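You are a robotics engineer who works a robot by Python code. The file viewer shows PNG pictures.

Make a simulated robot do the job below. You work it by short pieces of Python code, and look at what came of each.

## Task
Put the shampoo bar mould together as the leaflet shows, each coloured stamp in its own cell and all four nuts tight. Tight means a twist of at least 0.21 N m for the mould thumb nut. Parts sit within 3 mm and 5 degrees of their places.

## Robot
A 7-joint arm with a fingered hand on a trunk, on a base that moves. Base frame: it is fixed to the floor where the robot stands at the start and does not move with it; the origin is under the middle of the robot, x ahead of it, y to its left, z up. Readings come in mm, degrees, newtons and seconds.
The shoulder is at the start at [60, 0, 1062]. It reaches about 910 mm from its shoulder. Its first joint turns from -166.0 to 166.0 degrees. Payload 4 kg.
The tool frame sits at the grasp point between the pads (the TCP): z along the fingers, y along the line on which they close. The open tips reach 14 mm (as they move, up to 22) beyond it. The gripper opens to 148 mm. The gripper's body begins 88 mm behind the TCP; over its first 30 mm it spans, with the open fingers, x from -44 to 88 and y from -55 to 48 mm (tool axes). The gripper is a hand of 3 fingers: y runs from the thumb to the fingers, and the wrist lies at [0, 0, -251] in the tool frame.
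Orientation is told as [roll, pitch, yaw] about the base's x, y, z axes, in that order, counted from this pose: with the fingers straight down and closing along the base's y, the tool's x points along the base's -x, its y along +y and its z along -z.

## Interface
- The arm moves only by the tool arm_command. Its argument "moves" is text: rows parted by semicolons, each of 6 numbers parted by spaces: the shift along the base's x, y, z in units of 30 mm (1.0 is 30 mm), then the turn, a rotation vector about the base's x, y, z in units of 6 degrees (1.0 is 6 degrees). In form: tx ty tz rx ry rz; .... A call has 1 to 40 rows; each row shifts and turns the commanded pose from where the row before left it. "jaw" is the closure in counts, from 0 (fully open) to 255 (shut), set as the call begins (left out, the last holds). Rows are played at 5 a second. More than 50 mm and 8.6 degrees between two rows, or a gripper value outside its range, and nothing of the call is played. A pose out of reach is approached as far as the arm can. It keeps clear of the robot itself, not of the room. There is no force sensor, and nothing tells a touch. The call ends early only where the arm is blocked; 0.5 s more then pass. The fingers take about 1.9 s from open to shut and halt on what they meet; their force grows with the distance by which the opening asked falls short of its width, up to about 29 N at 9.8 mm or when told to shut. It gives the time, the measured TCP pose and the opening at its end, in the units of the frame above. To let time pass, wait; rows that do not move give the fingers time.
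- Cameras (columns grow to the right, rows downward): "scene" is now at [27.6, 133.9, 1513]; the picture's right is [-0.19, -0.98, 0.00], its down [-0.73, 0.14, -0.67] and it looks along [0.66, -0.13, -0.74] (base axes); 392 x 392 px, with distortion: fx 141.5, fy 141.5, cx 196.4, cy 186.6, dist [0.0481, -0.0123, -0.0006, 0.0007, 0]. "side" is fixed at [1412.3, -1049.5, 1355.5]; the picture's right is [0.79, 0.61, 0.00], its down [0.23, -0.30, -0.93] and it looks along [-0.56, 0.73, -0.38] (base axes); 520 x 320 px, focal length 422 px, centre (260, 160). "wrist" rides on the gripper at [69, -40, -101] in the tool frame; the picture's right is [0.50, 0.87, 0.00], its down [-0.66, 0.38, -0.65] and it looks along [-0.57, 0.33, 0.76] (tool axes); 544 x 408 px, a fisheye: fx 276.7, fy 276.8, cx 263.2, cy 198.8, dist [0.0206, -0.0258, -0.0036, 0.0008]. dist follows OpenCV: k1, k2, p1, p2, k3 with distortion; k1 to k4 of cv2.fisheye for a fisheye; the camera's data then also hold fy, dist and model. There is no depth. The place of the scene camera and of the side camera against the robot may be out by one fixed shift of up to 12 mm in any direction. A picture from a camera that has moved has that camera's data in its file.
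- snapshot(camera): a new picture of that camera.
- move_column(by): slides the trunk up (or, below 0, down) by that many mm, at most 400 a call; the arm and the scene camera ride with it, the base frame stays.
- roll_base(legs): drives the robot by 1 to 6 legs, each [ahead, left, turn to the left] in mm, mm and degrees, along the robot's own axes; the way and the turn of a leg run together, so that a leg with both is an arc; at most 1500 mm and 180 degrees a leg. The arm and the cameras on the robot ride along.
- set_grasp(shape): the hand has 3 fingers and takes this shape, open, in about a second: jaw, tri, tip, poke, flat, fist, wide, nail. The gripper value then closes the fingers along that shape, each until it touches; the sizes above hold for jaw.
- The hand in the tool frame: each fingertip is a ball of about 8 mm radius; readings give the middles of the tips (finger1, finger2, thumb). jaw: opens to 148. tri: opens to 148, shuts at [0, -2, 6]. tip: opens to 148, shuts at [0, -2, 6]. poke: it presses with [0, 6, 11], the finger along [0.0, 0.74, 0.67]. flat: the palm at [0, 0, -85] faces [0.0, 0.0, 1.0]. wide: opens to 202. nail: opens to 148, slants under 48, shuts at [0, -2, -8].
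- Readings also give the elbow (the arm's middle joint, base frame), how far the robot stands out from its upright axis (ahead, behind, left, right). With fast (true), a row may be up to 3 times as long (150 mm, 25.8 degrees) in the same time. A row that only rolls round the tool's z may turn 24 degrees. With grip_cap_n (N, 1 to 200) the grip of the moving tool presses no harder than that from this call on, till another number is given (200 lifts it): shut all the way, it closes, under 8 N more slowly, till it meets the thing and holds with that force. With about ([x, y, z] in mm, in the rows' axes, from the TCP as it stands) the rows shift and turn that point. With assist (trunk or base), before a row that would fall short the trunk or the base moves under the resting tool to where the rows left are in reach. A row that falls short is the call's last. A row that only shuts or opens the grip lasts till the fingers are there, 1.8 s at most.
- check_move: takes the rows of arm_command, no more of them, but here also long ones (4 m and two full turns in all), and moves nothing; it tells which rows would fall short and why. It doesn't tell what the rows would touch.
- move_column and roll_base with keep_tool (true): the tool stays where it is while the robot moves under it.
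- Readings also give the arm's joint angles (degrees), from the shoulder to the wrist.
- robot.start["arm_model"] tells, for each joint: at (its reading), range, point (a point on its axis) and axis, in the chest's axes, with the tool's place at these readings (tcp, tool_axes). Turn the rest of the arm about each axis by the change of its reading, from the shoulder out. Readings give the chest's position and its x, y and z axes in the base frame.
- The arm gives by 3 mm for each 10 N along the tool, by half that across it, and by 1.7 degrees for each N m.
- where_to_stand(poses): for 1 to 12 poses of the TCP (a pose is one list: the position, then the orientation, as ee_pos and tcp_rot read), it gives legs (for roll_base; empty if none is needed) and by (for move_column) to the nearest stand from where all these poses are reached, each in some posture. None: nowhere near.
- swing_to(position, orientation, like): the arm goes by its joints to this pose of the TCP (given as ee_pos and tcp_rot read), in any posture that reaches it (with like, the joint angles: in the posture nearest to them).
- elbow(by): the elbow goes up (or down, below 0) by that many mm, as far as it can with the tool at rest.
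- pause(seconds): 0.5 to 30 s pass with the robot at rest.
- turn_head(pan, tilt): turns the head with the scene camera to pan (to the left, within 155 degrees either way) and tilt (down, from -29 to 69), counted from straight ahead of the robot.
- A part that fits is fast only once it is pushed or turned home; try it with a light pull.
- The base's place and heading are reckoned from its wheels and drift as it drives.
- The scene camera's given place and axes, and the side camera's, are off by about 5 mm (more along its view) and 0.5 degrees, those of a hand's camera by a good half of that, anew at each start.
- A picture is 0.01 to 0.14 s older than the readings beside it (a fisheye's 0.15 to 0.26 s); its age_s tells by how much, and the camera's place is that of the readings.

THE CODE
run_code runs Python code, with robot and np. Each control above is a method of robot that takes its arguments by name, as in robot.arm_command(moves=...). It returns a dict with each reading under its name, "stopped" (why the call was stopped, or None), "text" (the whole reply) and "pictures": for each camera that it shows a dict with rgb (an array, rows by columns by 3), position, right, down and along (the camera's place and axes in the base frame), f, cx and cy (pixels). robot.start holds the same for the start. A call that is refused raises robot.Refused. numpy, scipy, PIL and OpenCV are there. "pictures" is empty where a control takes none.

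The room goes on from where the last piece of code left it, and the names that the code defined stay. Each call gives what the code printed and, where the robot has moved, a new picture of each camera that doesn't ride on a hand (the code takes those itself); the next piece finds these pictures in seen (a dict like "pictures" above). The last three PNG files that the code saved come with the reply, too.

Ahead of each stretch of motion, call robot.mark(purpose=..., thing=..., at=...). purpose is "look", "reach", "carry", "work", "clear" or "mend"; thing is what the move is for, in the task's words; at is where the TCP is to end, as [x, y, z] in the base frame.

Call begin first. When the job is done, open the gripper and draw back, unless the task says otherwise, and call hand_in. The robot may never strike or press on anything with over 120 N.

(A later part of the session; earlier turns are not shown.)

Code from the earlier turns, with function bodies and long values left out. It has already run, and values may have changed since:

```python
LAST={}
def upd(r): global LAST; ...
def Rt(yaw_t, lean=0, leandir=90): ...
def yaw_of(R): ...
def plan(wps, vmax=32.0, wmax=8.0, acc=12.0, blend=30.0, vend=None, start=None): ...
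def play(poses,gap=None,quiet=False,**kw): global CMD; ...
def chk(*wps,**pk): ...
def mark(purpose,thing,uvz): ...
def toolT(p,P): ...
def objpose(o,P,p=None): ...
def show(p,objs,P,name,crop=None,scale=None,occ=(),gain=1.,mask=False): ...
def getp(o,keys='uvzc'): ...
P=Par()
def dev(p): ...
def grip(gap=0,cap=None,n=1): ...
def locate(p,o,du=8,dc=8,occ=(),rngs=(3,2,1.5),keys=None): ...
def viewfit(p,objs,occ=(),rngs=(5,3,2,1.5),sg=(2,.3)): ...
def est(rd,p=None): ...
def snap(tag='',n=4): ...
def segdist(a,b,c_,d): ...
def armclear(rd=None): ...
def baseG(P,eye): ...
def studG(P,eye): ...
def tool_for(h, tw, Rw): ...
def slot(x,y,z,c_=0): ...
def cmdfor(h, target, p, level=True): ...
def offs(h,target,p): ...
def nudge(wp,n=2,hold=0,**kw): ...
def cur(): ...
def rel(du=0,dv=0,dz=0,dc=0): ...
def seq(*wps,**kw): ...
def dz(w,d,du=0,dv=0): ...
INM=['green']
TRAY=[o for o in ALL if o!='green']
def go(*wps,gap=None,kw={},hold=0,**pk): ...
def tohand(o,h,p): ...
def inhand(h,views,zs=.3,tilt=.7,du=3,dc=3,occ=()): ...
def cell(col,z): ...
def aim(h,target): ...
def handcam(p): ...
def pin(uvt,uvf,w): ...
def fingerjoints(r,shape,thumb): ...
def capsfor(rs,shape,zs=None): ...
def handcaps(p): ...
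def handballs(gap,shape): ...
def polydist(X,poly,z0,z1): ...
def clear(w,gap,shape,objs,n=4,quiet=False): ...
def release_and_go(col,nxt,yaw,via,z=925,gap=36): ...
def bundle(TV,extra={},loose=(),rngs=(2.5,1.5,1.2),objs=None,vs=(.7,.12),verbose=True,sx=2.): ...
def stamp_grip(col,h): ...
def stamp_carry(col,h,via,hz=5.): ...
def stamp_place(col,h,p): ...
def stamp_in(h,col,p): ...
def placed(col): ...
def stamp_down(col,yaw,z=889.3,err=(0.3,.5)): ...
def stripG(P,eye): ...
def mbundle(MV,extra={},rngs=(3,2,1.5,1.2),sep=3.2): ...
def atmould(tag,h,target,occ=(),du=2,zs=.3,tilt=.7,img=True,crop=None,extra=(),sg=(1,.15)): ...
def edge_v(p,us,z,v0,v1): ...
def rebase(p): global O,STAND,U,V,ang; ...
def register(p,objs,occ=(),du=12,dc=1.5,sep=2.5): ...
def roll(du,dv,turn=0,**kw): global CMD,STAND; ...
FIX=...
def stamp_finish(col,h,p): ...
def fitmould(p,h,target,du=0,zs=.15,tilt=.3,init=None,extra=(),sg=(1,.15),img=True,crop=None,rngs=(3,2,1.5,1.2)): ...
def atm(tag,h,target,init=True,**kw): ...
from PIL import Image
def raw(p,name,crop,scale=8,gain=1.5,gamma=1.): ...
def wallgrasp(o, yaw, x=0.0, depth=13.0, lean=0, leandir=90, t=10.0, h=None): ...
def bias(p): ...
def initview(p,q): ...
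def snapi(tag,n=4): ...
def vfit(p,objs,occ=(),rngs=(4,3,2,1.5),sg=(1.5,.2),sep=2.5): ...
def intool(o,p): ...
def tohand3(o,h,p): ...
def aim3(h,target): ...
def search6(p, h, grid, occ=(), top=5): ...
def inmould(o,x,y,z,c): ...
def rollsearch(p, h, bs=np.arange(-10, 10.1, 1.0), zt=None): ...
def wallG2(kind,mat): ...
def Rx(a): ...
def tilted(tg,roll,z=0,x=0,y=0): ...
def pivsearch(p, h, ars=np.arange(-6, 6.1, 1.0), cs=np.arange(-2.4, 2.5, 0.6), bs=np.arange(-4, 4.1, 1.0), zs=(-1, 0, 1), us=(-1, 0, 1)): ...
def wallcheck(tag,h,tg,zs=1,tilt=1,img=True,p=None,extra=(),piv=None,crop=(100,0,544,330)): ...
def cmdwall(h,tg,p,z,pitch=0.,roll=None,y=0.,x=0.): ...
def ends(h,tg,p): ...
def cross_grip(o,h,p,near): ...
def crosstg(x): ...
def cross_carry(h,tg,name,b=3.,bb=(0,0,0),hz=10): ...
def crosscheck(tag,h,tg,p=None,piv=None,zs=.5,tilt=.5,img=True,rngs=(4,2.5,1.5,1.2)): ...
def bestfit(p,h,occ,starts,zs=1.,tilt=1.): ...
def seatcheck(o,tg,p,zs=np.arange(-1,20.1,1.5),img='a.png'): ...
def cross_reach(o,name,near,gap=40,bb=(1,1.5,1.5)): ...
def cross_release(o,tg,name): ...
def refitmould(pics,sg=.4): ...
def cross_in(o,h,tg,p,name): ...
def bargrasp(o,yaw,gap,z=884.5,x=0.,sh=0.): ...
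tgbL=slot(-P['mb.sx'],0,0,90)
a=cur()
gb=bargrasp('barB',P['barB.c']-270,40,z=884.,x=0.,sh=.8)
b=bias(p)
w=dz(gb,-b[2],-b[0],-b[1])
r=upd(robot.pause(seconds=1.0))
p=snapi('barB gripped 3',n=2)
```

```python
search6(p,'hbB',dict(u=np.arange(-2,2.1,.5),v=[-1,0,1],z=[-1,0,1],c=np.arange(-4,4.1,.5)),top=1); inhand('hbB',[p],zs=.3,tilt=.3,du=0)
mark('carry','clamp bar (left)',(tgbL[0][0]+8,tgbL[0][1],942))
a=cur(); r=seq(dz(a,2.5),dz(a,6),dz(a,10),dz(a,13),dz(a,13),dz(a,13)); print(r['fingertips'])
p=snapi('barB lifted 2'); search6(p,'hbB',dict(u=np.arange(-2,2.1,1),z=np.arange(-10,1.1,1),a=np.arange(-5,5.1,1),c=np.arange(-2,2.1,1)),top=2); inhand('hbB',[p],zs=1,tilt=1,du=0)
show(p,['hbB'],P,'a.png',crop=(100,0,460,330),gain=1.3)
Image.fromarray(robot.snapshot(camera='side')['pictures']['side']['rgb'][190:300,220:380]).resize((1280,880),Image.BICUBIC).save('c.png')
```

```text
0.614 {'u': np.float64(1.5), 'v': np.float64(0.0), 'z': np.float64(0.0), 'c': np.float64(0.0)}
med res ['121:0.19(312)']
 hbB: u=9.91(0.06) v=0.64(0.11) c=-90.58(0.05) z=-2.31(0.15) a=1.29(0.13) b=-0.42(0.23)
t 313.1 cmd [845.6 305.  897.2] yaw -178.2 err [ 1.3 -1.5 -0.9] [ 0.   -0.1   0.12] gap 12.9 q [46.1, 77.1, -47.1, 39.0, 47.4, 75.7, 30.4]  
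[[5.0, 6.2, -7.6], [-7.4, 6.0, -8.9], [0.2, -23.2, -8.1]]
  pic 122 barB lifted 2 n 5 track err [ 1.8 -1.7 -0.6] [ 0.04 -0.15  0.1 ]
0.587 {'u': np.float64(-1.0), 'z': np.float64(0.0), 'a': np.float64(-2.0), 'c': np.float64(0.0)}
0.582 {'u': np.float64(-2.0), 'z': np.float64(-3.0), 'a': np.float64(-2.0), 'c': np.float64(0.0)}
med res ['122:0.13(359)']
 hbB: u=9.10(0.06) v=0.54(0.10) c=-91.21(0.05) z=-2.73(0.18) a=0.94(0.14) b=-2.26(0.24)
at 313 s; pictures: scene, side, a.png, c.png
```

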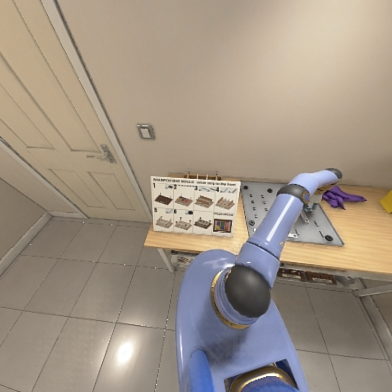

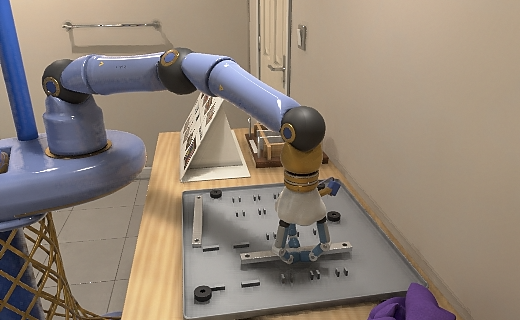

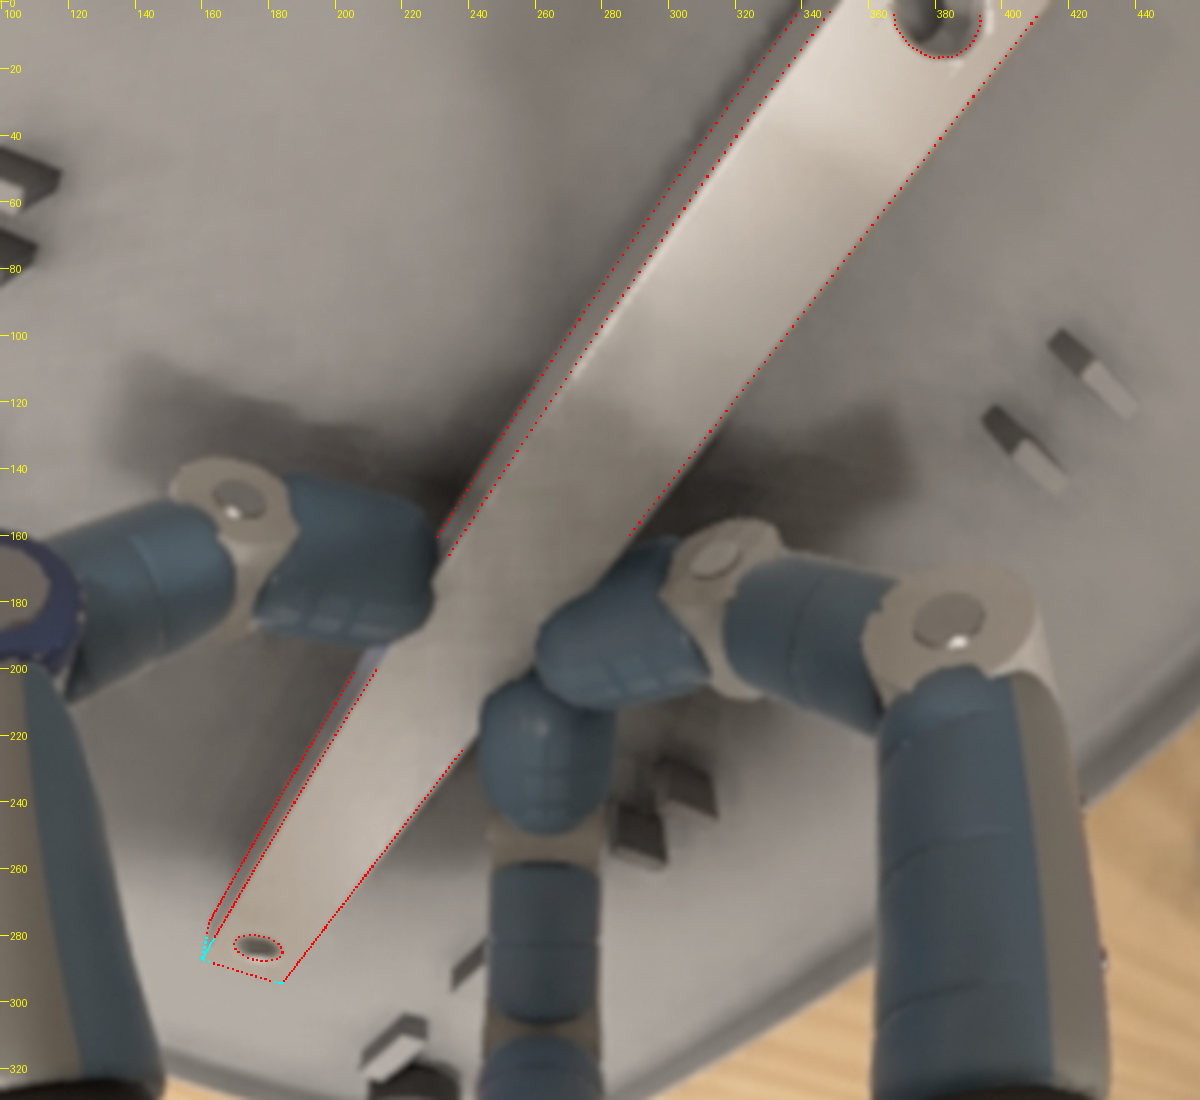

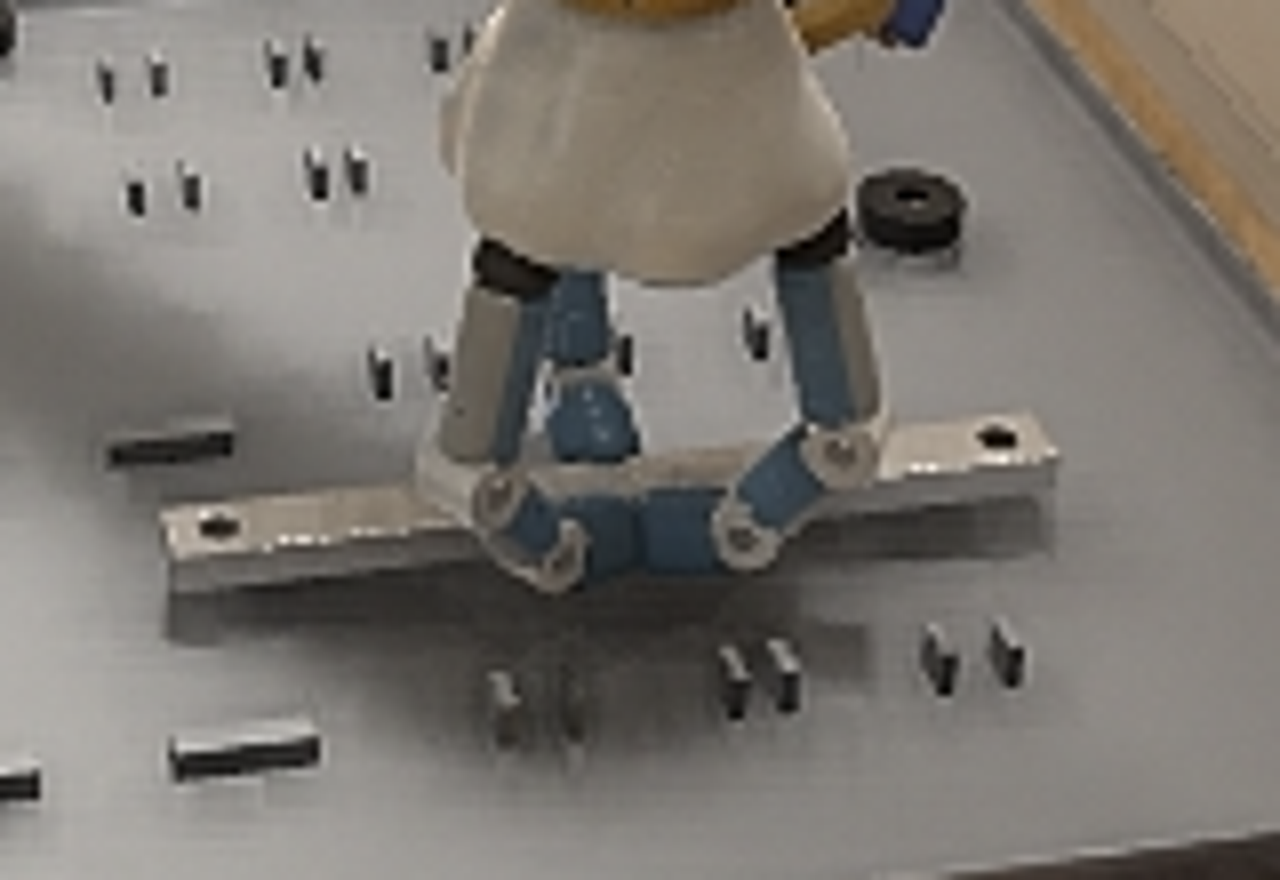

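```python
import inspect
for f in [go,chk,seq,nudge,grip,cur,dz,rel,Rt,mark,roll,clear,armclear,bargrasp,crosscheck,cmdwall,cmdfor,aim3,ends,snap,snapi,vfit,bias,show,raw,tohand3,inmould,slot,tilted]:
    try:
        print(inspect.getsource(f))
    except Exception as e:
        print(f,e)
print(cur(), LAST.get('joints'))
```

```text
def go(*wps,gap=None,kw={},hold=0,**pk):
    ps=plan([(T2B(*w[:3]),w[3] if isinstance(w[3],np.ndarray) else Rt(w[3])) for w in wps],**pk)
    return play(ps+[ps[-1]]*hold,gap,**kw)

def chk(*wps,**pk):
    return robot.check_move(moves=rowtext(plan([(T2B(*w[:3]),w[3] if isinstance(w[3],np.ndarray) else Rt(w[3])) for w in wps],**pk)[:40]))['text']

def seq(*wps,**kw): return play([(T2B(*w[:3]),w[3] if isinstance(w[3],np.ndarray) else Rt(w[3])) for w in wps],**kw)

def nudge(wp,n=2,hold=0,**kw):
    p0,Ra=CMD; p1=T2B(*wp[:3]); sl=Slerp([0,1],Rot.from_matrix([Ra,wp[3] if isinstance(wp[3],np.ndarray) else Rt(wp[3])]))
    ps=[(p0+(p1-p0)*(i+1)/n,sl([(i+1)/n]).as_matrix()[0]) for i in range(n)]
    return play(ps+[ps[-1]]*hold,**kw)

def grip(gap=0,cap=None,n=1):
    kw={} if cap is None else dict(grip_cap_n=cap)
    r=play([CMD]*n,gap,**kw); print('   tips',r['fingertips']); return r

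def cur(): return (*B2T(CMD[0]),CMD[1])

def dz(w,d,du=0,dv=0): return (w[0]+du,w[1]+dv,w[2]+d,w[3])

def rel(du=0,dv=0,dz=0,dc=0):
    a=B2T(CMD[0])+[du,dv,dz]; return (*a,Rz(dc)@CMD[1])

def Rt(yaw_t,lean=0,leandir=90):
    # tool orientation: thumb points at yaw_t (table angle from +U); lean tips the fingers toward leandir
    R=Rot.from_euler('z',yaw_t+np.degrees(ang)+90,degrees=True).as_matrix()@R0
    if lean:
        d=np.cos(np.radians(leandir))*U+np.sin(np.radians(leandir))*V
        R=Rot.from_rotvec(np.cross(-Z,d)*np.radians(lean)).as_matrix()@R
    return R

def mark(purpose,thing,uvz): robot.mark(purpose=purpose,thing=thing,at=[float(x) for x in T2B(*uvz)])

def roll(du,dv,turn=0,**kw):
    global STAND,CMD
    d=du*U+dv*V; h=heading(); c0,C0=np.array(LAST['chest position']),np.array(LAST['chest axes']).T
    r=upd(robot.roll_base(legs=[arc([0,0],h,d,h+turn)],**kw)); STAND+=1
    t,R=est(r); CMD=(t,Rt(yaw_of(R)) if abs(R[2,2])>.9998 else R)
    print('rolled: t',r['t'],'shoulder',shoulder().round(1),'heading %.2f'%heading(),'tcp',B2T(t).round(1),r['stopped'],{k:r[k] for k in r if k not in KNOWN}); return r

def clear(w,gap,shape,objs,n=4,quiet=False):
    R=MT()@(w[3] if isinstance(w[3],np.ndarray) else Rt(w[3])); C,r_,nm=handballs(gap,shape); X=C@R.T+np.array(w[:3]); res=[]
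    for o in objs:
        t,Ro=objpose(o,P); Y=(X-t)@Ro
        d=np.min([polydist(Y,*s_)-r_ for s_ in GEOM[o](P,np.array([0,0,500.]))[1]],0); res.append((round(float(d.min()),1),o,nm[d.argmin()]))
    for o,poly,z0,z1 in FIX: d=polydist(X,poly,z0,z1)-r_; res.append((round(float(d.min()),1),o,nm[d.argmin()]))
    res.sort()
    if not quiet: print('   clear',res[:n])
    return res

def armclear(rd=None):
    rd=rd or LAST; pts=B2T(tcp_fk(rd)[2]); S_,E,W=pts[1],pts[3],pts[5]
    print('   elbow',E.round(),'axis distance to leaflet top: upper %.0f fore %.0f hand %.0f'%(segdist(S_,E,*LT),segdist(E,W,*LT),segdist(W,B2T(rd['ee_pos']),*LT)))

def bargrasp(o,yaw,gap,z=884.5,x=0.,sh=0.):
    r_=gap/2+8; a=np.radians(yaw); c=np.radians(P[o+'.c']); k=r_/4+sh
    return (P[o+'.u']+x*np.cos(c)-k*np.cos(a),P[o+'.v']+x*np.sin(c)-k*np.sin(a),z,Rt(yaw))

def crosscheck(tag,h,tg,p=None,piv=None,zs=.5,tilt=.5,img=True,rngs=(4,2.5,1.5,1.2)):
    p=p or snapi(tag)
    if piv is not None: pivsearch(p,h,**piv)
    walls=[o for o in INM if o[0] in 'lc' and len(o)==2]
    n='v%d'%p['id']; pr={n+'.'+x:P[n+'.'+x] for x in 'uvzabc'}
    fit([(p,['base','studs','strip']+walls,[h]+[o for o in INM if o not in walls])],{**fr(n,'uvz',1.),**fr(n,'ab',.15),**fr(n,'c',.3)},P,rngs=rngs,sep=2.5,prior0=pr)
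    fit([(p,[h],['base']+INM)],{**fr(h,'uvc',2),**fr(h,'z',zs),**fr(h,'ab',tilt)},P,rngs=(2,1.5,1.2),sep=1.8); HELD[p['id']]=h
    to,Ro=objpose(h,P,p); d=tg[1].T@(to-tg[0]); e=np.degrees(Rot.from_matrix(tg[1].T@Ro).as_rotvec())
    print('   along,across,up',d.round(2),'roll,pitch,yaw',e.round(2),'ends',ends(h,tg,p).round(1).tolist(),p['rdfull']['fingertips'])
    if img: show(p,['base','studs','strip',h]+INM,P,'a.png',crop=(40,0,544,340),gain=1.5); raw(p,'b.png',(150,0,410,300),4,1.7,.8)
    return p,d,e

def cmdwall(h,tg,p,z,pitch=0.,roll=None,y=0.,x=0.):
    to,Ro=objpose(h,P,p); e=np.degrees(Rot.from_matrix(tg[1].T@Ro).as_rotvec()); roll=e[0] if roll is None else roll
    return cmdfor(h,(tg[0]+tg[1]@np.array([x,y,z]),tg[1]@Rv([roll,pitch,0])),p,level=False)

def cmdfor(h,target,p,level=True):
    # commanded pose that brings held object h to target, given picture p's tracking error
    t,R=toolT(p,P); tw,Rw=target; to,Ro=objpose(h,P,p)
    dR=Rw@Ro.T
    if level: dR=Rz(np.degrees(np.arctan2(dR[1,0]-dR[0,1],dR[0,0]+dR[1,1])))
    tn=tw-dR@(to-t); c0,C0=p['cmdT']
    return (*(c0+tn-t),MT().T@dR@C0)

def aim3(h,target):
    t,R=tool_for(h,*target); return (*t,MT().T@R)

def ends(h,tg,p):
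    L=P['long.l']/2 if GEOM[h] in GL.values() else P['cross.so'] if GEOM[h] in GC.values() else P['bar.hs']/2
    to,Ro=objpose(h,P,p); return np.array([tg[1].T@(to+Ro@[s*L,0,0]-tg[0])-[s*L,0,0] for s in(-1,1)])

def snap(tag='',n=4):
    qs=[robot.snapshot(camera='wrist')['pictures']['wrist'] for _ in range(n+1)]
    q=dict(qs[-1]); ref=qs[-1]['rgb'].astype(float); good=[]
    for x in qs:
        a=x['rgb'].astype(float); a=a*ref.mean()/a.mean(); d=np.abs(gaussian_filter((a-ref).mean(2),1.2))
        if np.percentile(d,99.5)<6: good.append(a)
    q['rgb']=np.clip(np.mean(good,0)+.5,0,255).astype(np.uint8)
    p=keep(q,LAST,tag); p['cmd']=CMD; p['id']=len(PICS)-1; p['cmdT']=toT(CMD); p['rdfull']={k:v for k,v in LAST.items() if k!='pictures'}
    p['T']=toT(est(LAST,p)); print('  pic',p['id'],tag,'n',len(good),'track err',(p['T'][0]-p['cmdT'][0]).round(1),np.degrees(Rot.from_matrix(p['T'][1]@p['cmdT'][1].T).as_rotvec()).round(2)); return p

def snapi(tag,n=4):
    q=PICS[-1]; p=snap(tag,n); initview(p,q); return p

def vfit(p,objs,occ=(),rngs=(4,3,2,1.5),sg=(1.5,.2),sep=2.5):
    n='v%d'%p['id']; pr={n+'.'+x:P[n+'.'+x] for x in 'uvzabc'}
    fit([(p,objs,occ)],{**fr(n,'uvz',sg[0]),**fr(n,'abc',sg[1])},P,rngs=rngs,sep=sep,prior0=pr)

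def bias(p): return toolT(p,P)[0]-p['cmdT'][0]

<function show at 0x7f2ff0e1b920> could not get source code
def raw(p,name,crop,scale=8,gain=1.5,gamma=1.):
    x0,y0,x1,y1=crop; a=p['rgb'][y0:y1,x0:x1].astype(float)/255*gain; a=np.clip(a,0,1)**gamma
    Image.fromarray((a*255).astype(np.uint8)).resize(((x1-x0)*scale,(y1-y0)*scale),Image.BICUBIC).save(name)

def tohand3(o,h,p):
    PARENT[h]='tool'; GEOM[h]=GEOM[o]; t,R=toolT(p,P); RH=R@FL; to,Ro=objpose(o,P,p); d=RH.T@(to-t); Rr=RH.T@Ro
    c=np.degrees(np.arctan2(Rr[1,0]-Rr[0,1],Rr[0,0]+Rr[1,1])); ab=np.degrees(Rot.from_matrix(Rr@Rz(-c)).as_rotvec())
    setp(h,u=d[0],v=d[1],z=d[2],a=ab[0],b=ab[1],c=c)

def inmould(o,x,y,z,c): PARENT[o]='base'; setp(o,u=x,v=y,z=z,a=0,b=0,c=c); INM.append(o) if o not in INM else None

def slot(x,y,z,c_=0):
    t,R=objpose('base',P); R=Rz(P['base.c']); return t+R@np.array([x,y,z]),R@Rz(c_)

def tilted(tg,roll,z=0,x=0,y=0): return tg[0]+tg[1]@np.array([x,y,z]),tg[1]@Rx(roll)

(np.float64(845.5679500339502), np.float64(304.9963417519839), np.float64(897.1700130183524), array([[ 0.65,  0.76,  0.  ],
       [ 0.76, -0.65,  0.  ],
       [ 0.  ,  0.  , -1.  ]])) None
at 313 s; pictures: none, as the robot has not moved
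```

```python
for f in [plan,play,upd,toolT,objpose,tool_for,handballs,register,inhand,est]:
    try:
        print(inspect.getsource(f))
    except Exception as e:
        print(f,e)
print([k for k in LAST.keys()])
print(FIX)
print(tgbL, aim3('hbB',tgbL))
w=aim3('hbB',tgbL); print(yaw_of(w[3]))
print(INM,TRAY)
```

```text
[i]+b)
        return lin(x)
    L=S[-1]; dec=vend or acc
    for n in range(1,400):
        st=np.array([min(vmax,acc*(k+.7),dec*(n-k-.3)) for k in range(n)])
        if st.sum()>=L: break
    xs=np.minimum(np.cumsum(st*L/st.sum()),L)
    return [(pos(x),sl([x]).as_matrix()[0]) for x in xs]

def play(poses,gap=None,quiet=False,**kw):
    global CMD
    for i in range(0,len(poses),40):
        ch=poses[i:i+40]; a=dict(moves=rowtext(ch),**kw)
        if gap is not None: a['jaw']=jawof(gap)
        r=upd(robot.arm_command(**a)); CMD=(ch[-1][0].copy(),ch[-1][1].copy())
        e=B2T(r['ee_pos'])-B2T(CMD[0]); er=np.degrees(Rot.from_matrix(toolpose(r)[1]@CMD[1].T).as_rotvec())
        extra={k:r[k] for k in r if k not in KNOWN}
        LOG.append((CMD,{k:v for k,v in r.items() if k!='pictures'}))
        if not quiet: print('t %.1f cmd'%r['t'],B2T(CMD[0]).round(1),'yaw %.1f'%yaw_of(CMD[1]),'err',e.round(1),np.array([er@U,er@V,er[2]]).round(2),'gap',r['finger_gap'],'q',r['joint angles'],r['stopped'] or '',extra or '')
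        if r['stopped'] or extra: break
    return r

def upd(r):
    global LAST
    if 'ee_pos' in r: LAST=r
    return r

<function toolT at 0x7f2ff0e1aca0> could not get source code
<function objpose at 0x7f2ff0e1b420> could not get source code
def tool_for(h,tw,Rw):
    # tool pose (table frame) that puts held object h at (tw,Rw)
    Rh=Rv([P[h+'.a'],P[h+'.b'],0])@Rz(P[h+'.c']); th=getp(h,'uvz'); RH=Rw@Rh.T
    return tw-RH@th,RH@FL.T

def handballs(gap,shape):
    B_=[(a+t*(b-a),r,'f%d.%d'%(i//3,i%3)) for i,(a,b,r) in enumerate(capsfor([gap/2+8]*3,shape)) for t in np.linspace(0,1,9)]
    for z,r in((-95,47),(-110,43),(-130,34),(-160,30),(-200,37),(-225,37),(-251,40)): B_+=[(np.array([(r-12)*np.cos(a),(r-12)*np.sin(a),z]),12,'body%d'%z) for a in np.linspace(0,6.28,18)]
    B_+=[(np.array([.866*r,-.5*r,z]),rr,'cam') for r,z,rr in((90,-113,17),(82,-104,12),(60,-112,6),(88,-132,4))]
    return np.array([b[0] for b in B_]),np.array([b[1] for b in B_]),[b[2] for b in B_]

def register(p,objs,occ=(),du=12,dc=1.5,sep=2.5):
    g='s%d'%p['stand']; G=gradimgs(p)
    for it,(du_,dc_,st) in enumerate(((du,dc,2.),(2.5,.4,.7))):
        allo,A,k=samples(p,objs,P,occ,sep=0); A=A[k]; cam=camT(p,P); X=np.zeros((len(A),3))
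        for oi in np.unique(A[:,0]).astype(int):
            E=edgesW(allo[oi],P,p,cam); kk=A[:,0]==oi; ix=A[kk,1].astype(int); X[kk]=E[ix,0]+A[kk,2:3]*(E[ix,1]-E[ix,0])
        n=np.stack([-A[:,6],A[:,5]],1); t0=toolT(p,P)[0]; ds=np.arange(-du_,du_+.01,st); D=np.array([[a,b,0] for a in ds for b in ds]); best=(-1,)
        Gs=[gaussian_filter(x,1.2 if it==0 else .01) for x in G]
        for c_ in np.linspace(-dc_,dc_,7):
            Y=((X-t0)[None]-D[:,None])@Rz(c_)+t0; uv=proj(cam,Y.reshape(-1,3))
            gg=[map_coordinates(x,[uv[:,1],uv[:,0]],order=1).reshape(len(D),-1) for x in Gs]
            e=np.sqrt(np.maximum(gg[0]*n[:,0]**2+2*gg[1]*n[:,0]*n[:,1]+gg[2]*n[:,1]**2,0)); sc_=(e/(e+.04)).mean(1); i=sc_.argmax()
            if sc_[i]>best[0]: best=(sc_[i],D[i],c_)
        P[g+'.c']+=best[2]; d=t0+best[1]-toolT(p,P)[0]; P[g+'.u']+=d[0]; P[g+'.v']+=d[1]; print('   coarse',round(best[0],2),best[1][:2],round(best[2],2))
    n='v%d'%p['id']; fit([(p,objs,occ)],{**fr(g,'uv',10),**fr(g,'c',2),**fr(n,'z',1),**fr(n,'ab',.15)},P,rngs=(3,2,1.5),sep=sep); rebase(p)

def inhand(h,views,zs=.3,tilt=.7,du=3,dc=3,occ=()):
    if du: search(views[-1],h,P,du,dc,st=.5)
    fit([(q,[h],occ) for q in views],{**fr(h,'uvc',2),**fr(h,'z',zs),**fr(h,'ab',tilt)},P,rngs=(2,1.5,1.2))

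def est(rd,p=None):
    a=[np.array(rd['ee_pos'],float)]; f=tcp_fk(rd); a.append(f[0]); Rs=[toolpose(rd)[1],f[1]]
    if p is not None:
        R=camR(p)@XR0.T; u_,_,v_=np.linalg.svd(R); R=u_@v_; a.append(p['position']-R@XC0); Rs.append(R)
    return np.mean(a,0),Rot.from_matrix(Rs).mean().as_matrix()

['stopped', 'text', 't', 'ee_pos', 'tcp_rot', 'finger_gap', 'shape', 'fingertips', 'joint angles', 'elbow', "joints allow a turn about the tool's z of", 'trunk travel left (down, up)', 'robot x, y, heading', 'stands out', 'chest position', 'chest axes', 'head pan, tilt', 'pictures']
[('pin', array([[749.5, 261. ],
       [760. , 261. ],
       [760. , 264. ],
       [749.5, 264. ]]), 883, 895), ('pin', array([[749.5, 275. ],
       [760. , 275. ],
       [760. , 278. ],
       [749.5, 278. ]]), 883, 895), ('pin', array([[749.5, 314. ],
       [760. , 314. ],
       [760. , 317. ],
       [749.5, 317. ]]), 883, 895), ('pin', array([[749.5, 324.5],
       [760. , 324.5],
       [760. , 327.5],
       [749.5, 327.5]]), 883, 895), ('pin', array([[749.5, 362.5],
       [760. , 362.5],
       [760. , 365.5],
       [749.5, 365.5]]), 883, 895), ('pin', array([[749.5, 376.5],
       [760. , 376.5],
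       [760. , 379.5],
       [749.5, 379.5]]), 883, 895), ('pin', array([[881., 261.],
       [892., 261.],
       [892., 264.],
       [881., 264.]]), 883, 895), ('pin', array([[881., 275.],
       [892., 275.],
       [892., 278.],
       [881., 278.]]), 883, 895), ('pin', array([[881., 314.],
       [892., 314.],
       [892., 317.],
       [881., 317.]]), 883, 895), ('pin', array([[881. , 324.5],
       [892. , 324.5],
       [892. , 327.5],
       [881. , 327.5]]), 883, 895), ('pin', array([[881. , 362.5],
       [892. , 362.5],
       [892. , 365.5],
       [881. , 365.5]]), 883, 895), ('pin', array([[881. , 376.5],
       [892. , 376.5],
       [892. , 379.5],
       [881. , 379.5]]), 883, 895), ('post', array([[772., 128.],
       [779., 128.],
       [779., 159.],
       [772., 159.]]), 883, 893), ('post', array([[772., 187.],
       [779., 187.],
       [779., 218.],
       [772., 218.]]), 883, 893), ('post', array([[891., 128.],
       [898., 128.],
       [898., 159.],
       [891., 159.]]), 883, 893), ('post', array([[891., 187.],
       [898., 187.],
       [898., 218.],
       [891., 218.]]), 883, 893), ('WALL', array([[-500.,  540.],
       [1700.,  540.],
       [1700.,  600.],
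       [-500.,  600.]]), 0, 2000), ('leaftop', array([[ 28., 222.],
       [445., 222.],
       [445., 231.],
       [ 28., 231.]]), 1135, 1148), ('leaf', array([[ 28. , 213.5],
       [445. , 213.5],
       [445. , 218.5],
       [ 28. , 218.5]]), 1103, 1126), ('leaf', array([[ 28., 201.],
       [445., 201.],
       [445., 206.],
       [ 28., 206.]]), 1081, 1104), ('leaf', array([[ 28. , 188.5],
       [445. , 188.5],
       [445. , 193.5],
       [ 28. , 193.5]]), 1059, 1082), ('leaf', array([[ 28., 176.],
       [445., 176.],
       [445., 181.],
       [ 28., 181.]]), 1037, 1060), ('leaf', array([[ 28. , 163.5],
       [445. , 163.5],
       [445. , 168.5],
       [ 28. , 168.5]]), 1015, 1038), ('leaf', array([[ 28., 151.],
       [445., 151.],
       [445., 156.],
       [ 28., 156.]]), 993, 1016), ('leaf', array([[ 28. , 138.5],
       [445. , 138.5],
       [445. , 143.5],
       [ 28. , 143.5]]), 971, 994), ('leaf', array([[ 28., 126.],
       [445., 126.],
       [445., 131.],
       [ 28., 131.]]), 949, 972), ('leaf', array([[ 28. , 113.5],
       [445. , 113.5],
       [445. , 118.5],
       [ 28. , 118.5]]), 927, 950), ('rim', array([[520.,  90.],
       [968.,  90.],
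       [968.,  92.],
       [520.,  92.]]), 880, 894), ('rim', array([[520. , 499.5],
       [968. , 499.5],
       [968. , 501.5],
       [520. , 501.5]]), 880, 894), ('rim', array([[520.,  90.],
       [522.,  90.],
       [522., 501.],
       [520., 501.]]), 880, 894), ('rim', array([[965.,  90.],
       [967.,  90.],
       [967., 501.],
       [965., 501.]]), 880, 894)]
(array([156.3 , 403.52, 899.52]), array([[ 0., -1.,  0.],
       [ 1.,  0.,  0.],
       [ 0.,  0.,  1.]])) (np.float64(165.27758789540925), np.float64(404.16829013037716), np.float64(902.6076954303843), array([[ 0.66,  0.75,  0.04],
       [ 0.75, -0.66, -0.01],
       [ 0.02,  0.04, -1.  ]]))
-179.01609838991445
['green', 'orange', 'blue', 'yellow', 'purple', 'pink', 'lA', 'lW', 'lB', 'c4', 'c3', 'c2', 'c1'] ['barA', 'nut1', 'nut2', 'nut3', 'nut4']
at 313 s; pictures: none, as the robot has not moved
```

```python
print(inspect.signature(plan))
w=aim3('hbB',tilted(tgbL,0,z=73)); 
wh=(w[0]-0.7,w[1]+1.0,976.,Rt(-179.0))
print(wh[:3])
wps=[dz(cur(),35),(770,325,988,-178.5),(330,398,992,-179),(wh[0]+15,wh[1],986,-179),wh]
print(chk(*wps,vmax=36,acc=5)[:300])
clear(wh,18,'nail',['studs']+INM)
mark('carry','clamp bar (left)',(wh[0],wh[1],943))
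go(*wps,vmax=36,acc=5,hold=2)
armclear()
p=snapi('bar over left studs')
show(p,['base','studs','strip','hbB']+INM,P,'a.png',gain=1.5)
```

```text
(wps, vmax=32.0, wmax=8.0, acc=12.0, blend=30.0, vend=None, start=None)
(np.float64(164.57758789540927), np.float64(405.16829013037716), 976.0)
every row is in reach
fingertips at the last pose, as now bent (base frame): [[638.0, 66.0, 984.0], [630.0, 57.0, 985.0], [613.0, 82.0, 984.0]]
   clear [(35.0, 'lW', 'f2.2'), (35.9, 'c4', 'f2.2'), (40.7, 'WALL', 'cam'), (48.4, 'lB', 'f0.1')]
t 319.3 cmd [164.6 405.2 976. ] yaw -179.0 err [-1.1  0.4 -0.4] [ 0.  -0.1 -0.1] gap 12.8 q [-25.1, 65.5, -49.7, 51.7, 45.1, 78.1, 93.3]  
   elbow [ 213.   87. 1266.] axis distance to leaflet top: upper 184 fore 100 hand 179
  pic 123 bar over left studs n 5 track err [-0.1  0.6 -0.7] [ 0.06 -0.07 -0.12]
at 319 s; pictures: scene, side, a.png
```

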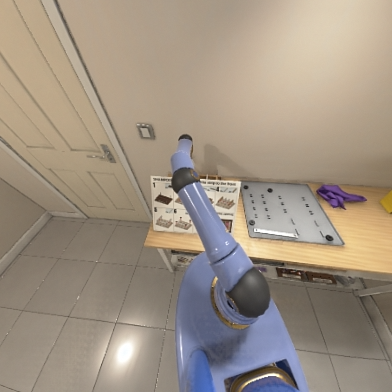

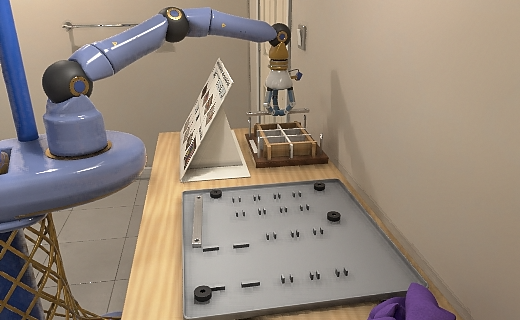

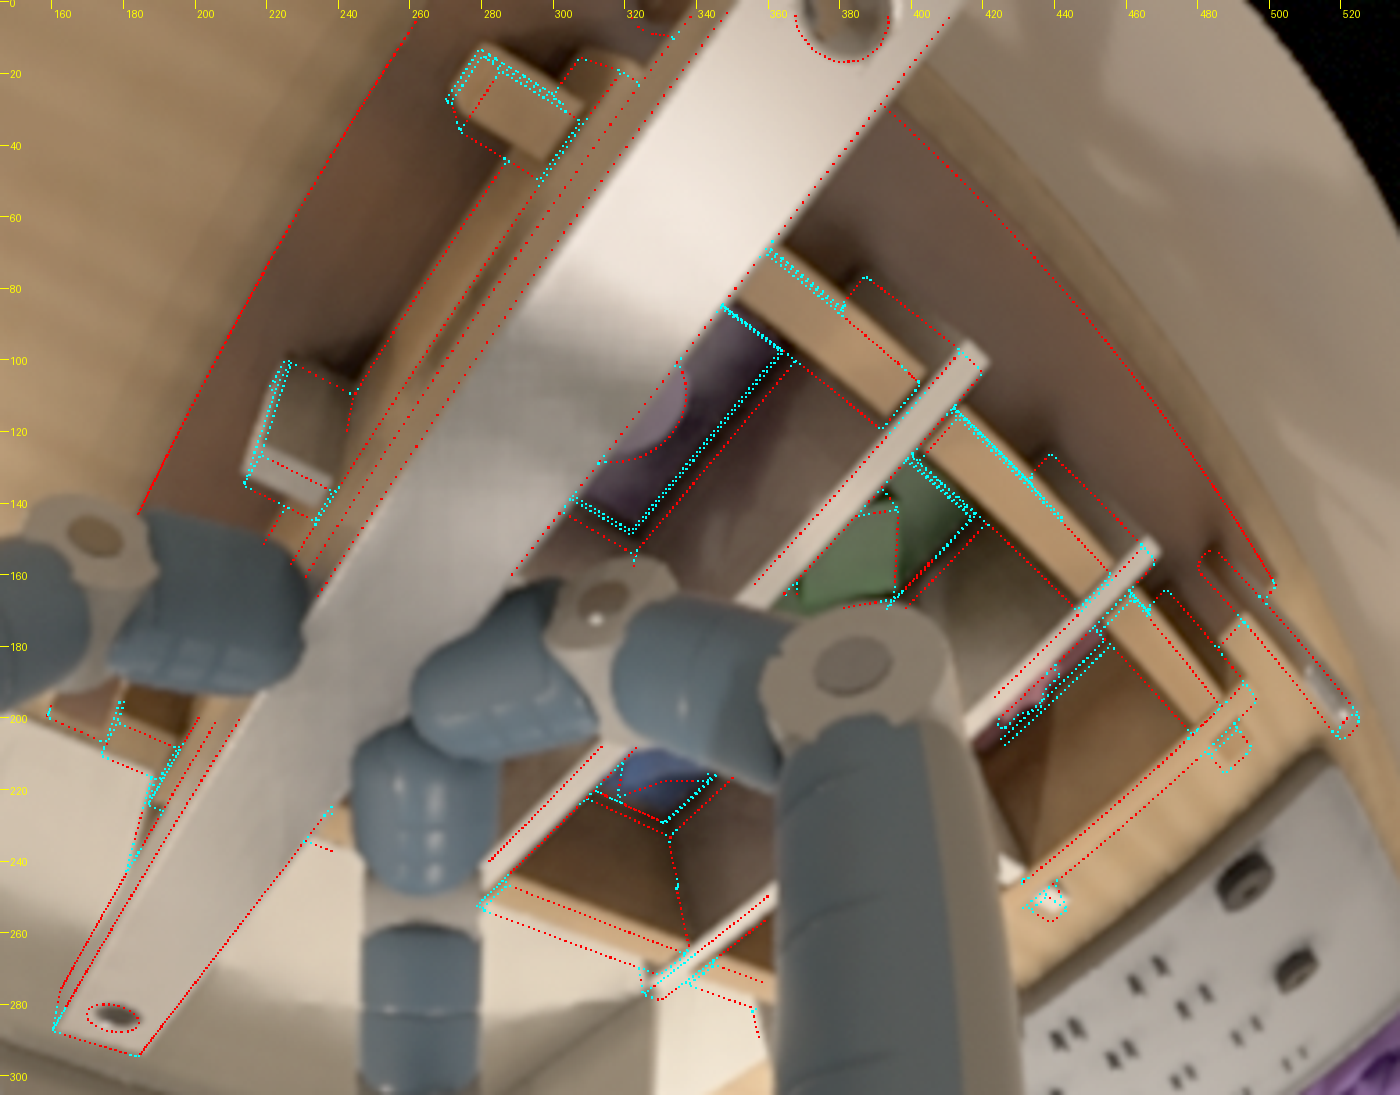

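```python
p,d,e=crosscheck('x','hbB',tgbL,p=p,zs=.3,tilt=.7)
print(bias(p),[ (k,round(P['hbB.'+k],2)) for k in 'uvzabc'])
show(p,['base','studs','strip','hbB']+INM,P,'a.png',gain=1.4)
raw(p,'b.png',(300,0,440,100),9,1.3,1)
raw(p,'c.png',(130,220,260,310),9,1.3,1)
```

```text
med res ['123:0.22(852)']
 v123: u=0.52(0.06) v=-1.34(0.08) z=0.99(0.08) a=0.11(0.05) b=0.23(0.04) c=0.15(0.03)
med res ['123:0.22(338)']
 hbB: u=8.94(0.10) v=0.25(0.12) c=-90.94(0.07) z=-2.34(0.19) a=0.49(0.15) b=-2.65(0.33)
   along,across,up [ 0.52  0.27 74.44] roll,pitch,yaw [2.81 0.37 0.31] ends [[0.5, -0.3, 75.0], [0.5, 0.8, 73.8]] [[5.0, 6.2, -7.6], [-7.4, 6.0, -8.9], [0.2, -23.2, -8.1]]
[ 0.4  -0.71  0.27] [('u', 8.94), ('v', 0.25), ('z', -2.34), ('a', 0.49), ('b', -2.65), ('c', -90.94)]
at 319 s; pictures: a.png, b.png, c.png
```

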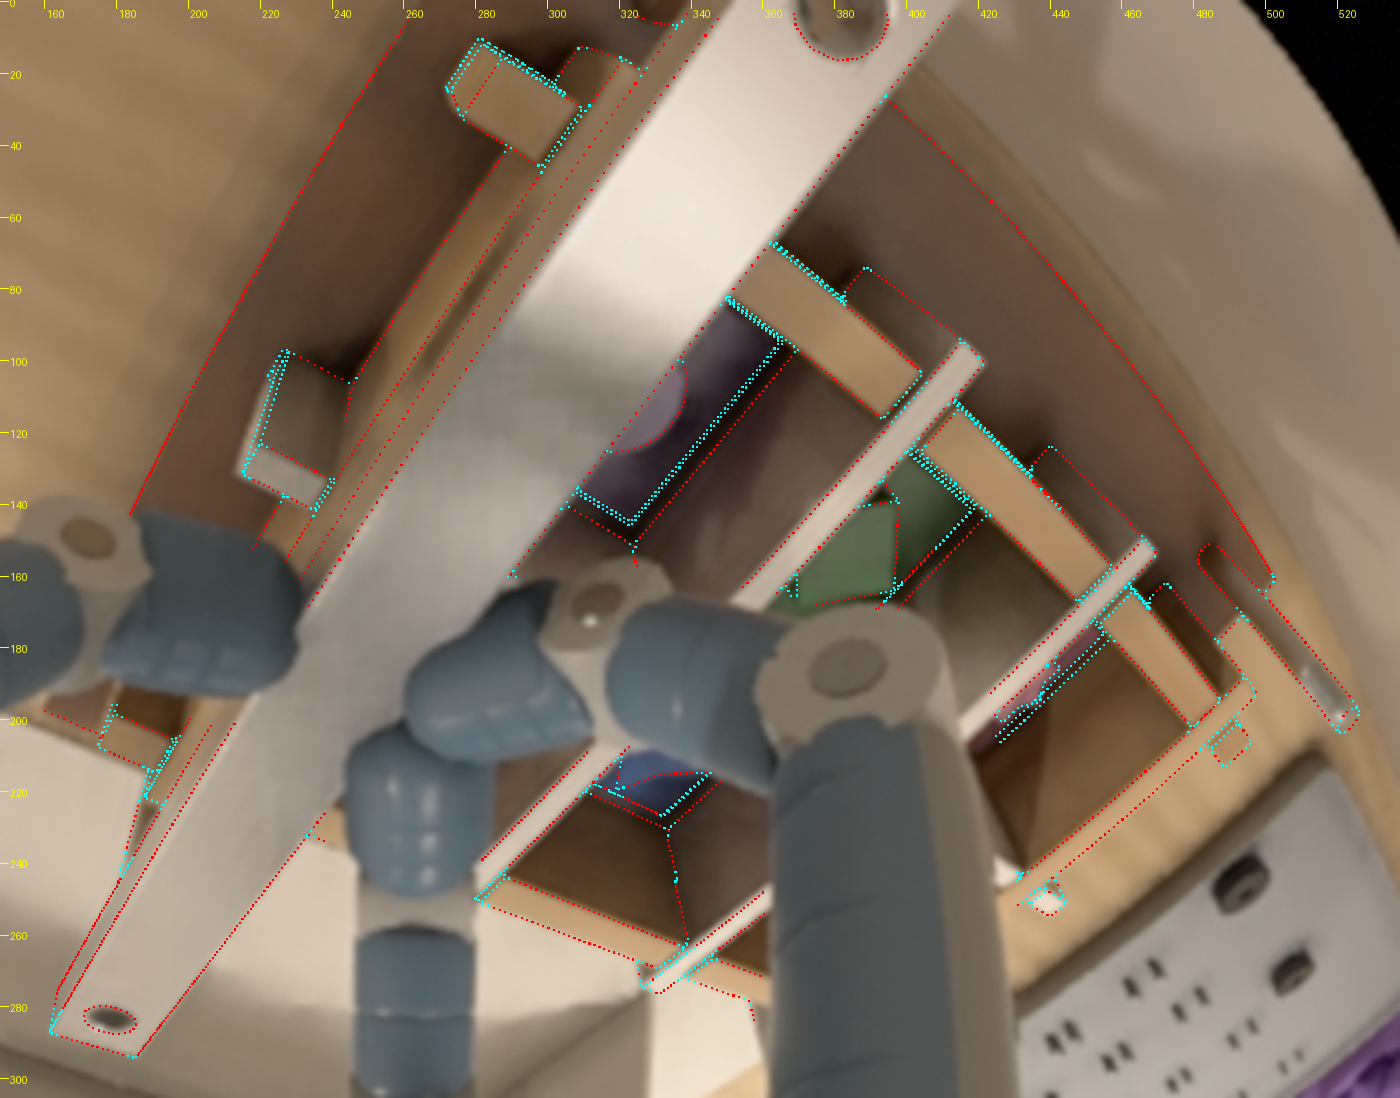

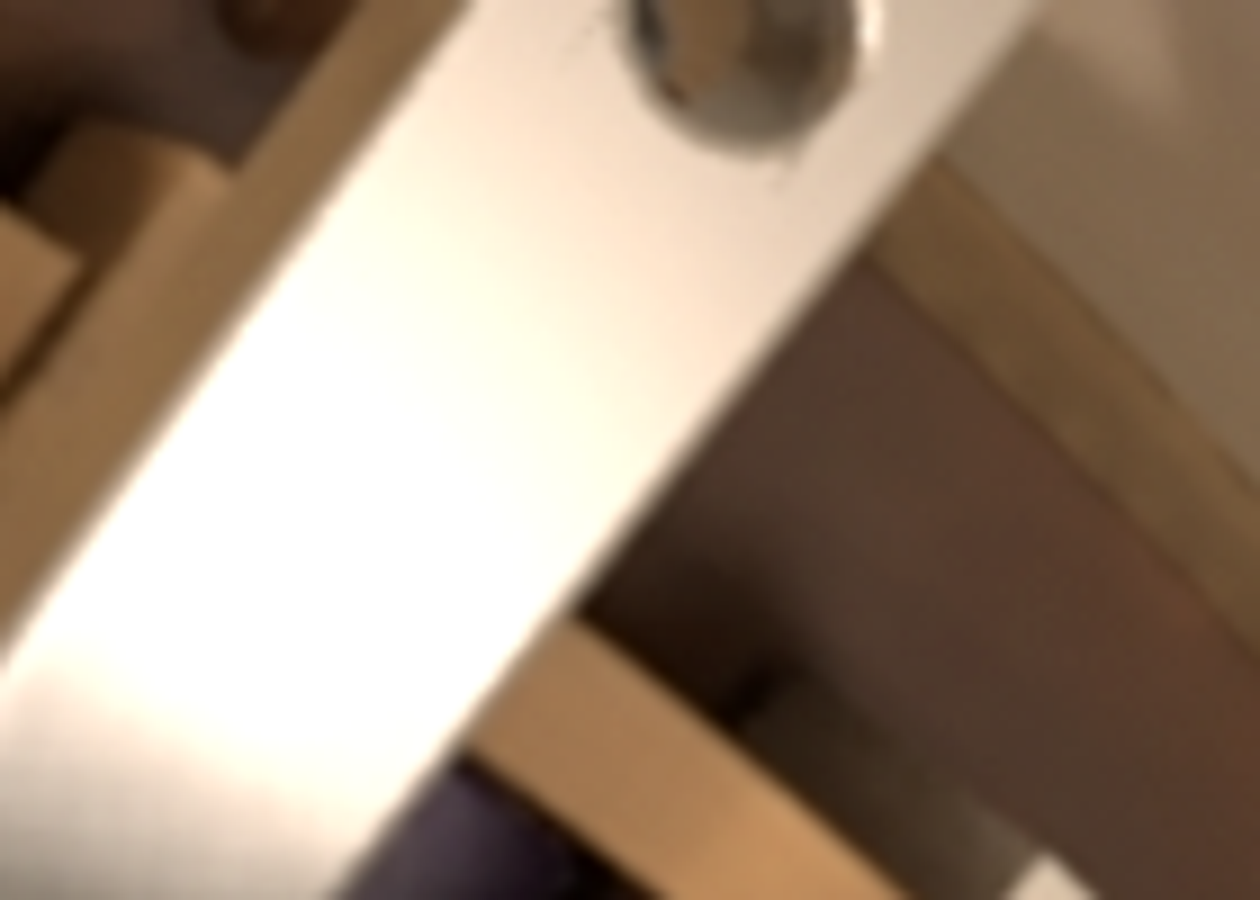

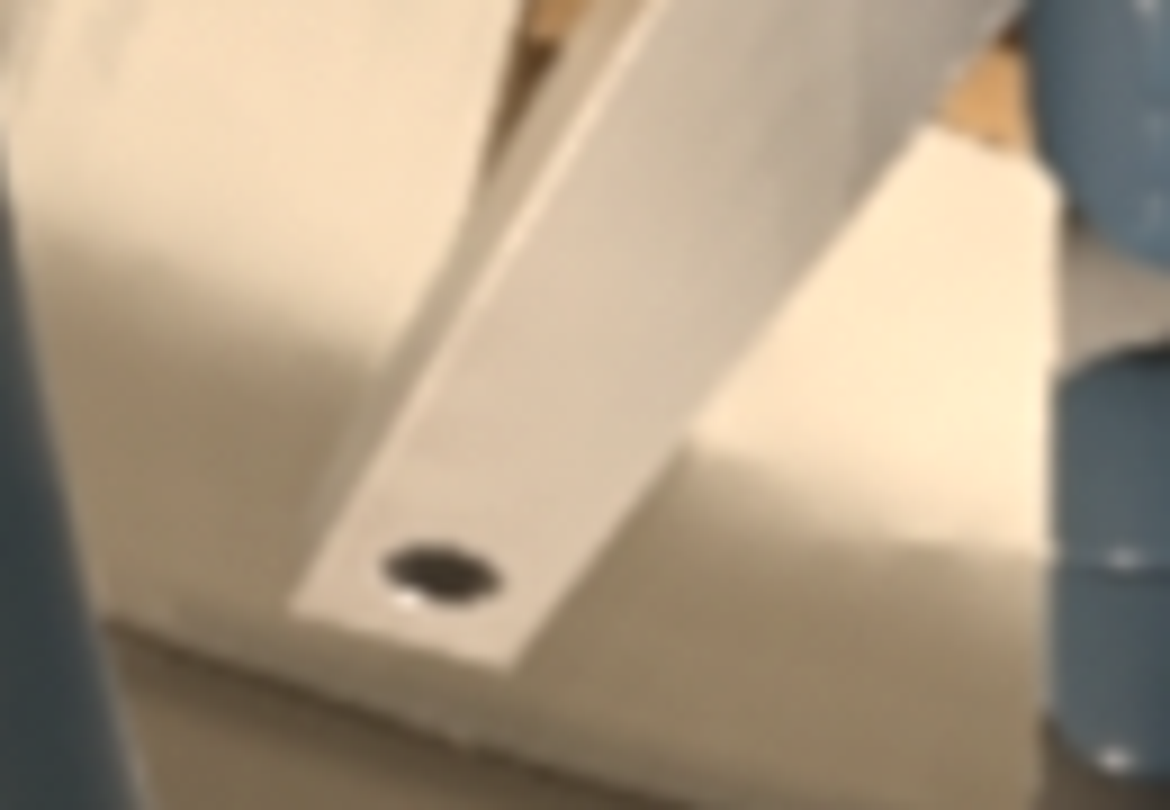

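```python
w=cmdwall('hbB',tgbL,p,68.5,pitch=0.4,roll=0.8,y=0.05,x=0.1)
print(w[:3],yaw_of(w[3]))
nudge(w,2,hold=2)
p,d,e=crosscheck('bar 2mm over studs','hbB',tgbL,zs=.2,tilt=.5,img=False)
show(p,['base','studs','strip','hbB']+INM,P,'a.png',gain=1.4)
raw(p,'b.png',(300,0,440,100),9,1.3,1)
```

```text
(np.float64(164.7117281369084), np.float64(404.69689103840585), np.float64(970.3676915729017)) -179.30251737406724
t 320.2 cmd [164.7 404.7 970.4] yaw -179.3 err [ 0.   0.3 -0.4] [ 0.27 -0.08  0.2 ] gap 12.8 q [-25.7, 66.5, -50.3, 51.0, 44.1, 78.2, 94.4]  
  pic 124 bar 2mm over studs n 5 track err [ 0.   0.2 -0.5] [0.27 0.02 0.17]
med res ['124:0.28(778)']
 v124: u=-0.38(0.06) v=-0.79(0.07) z=-0.02(0.10) a=-0.03(0.05) b=0.26(0.05) c=0.19(0.03)
med res ['124:0.22(349)']
 hbB: u=9.14(0.07) v=0.26(0.13) c=-90.82(0.05) z=-2.04(0.15) a=0.23(0.12) b=-3.11(0.28)
   along,across,up [ 0.13  0.99 67.98] roll,pitch,yaw [1.37 0.07 0.45] ends [[0.1, 0.2, 68.1], [0.1, 1.7, 67.9]] [[5.0, 6.2, -7.6], [-7.4, 6.0, -8.9], [0.2, -23.2, -8.1]]
at 320 s; pictures: scene, side, a.png, b.png
```

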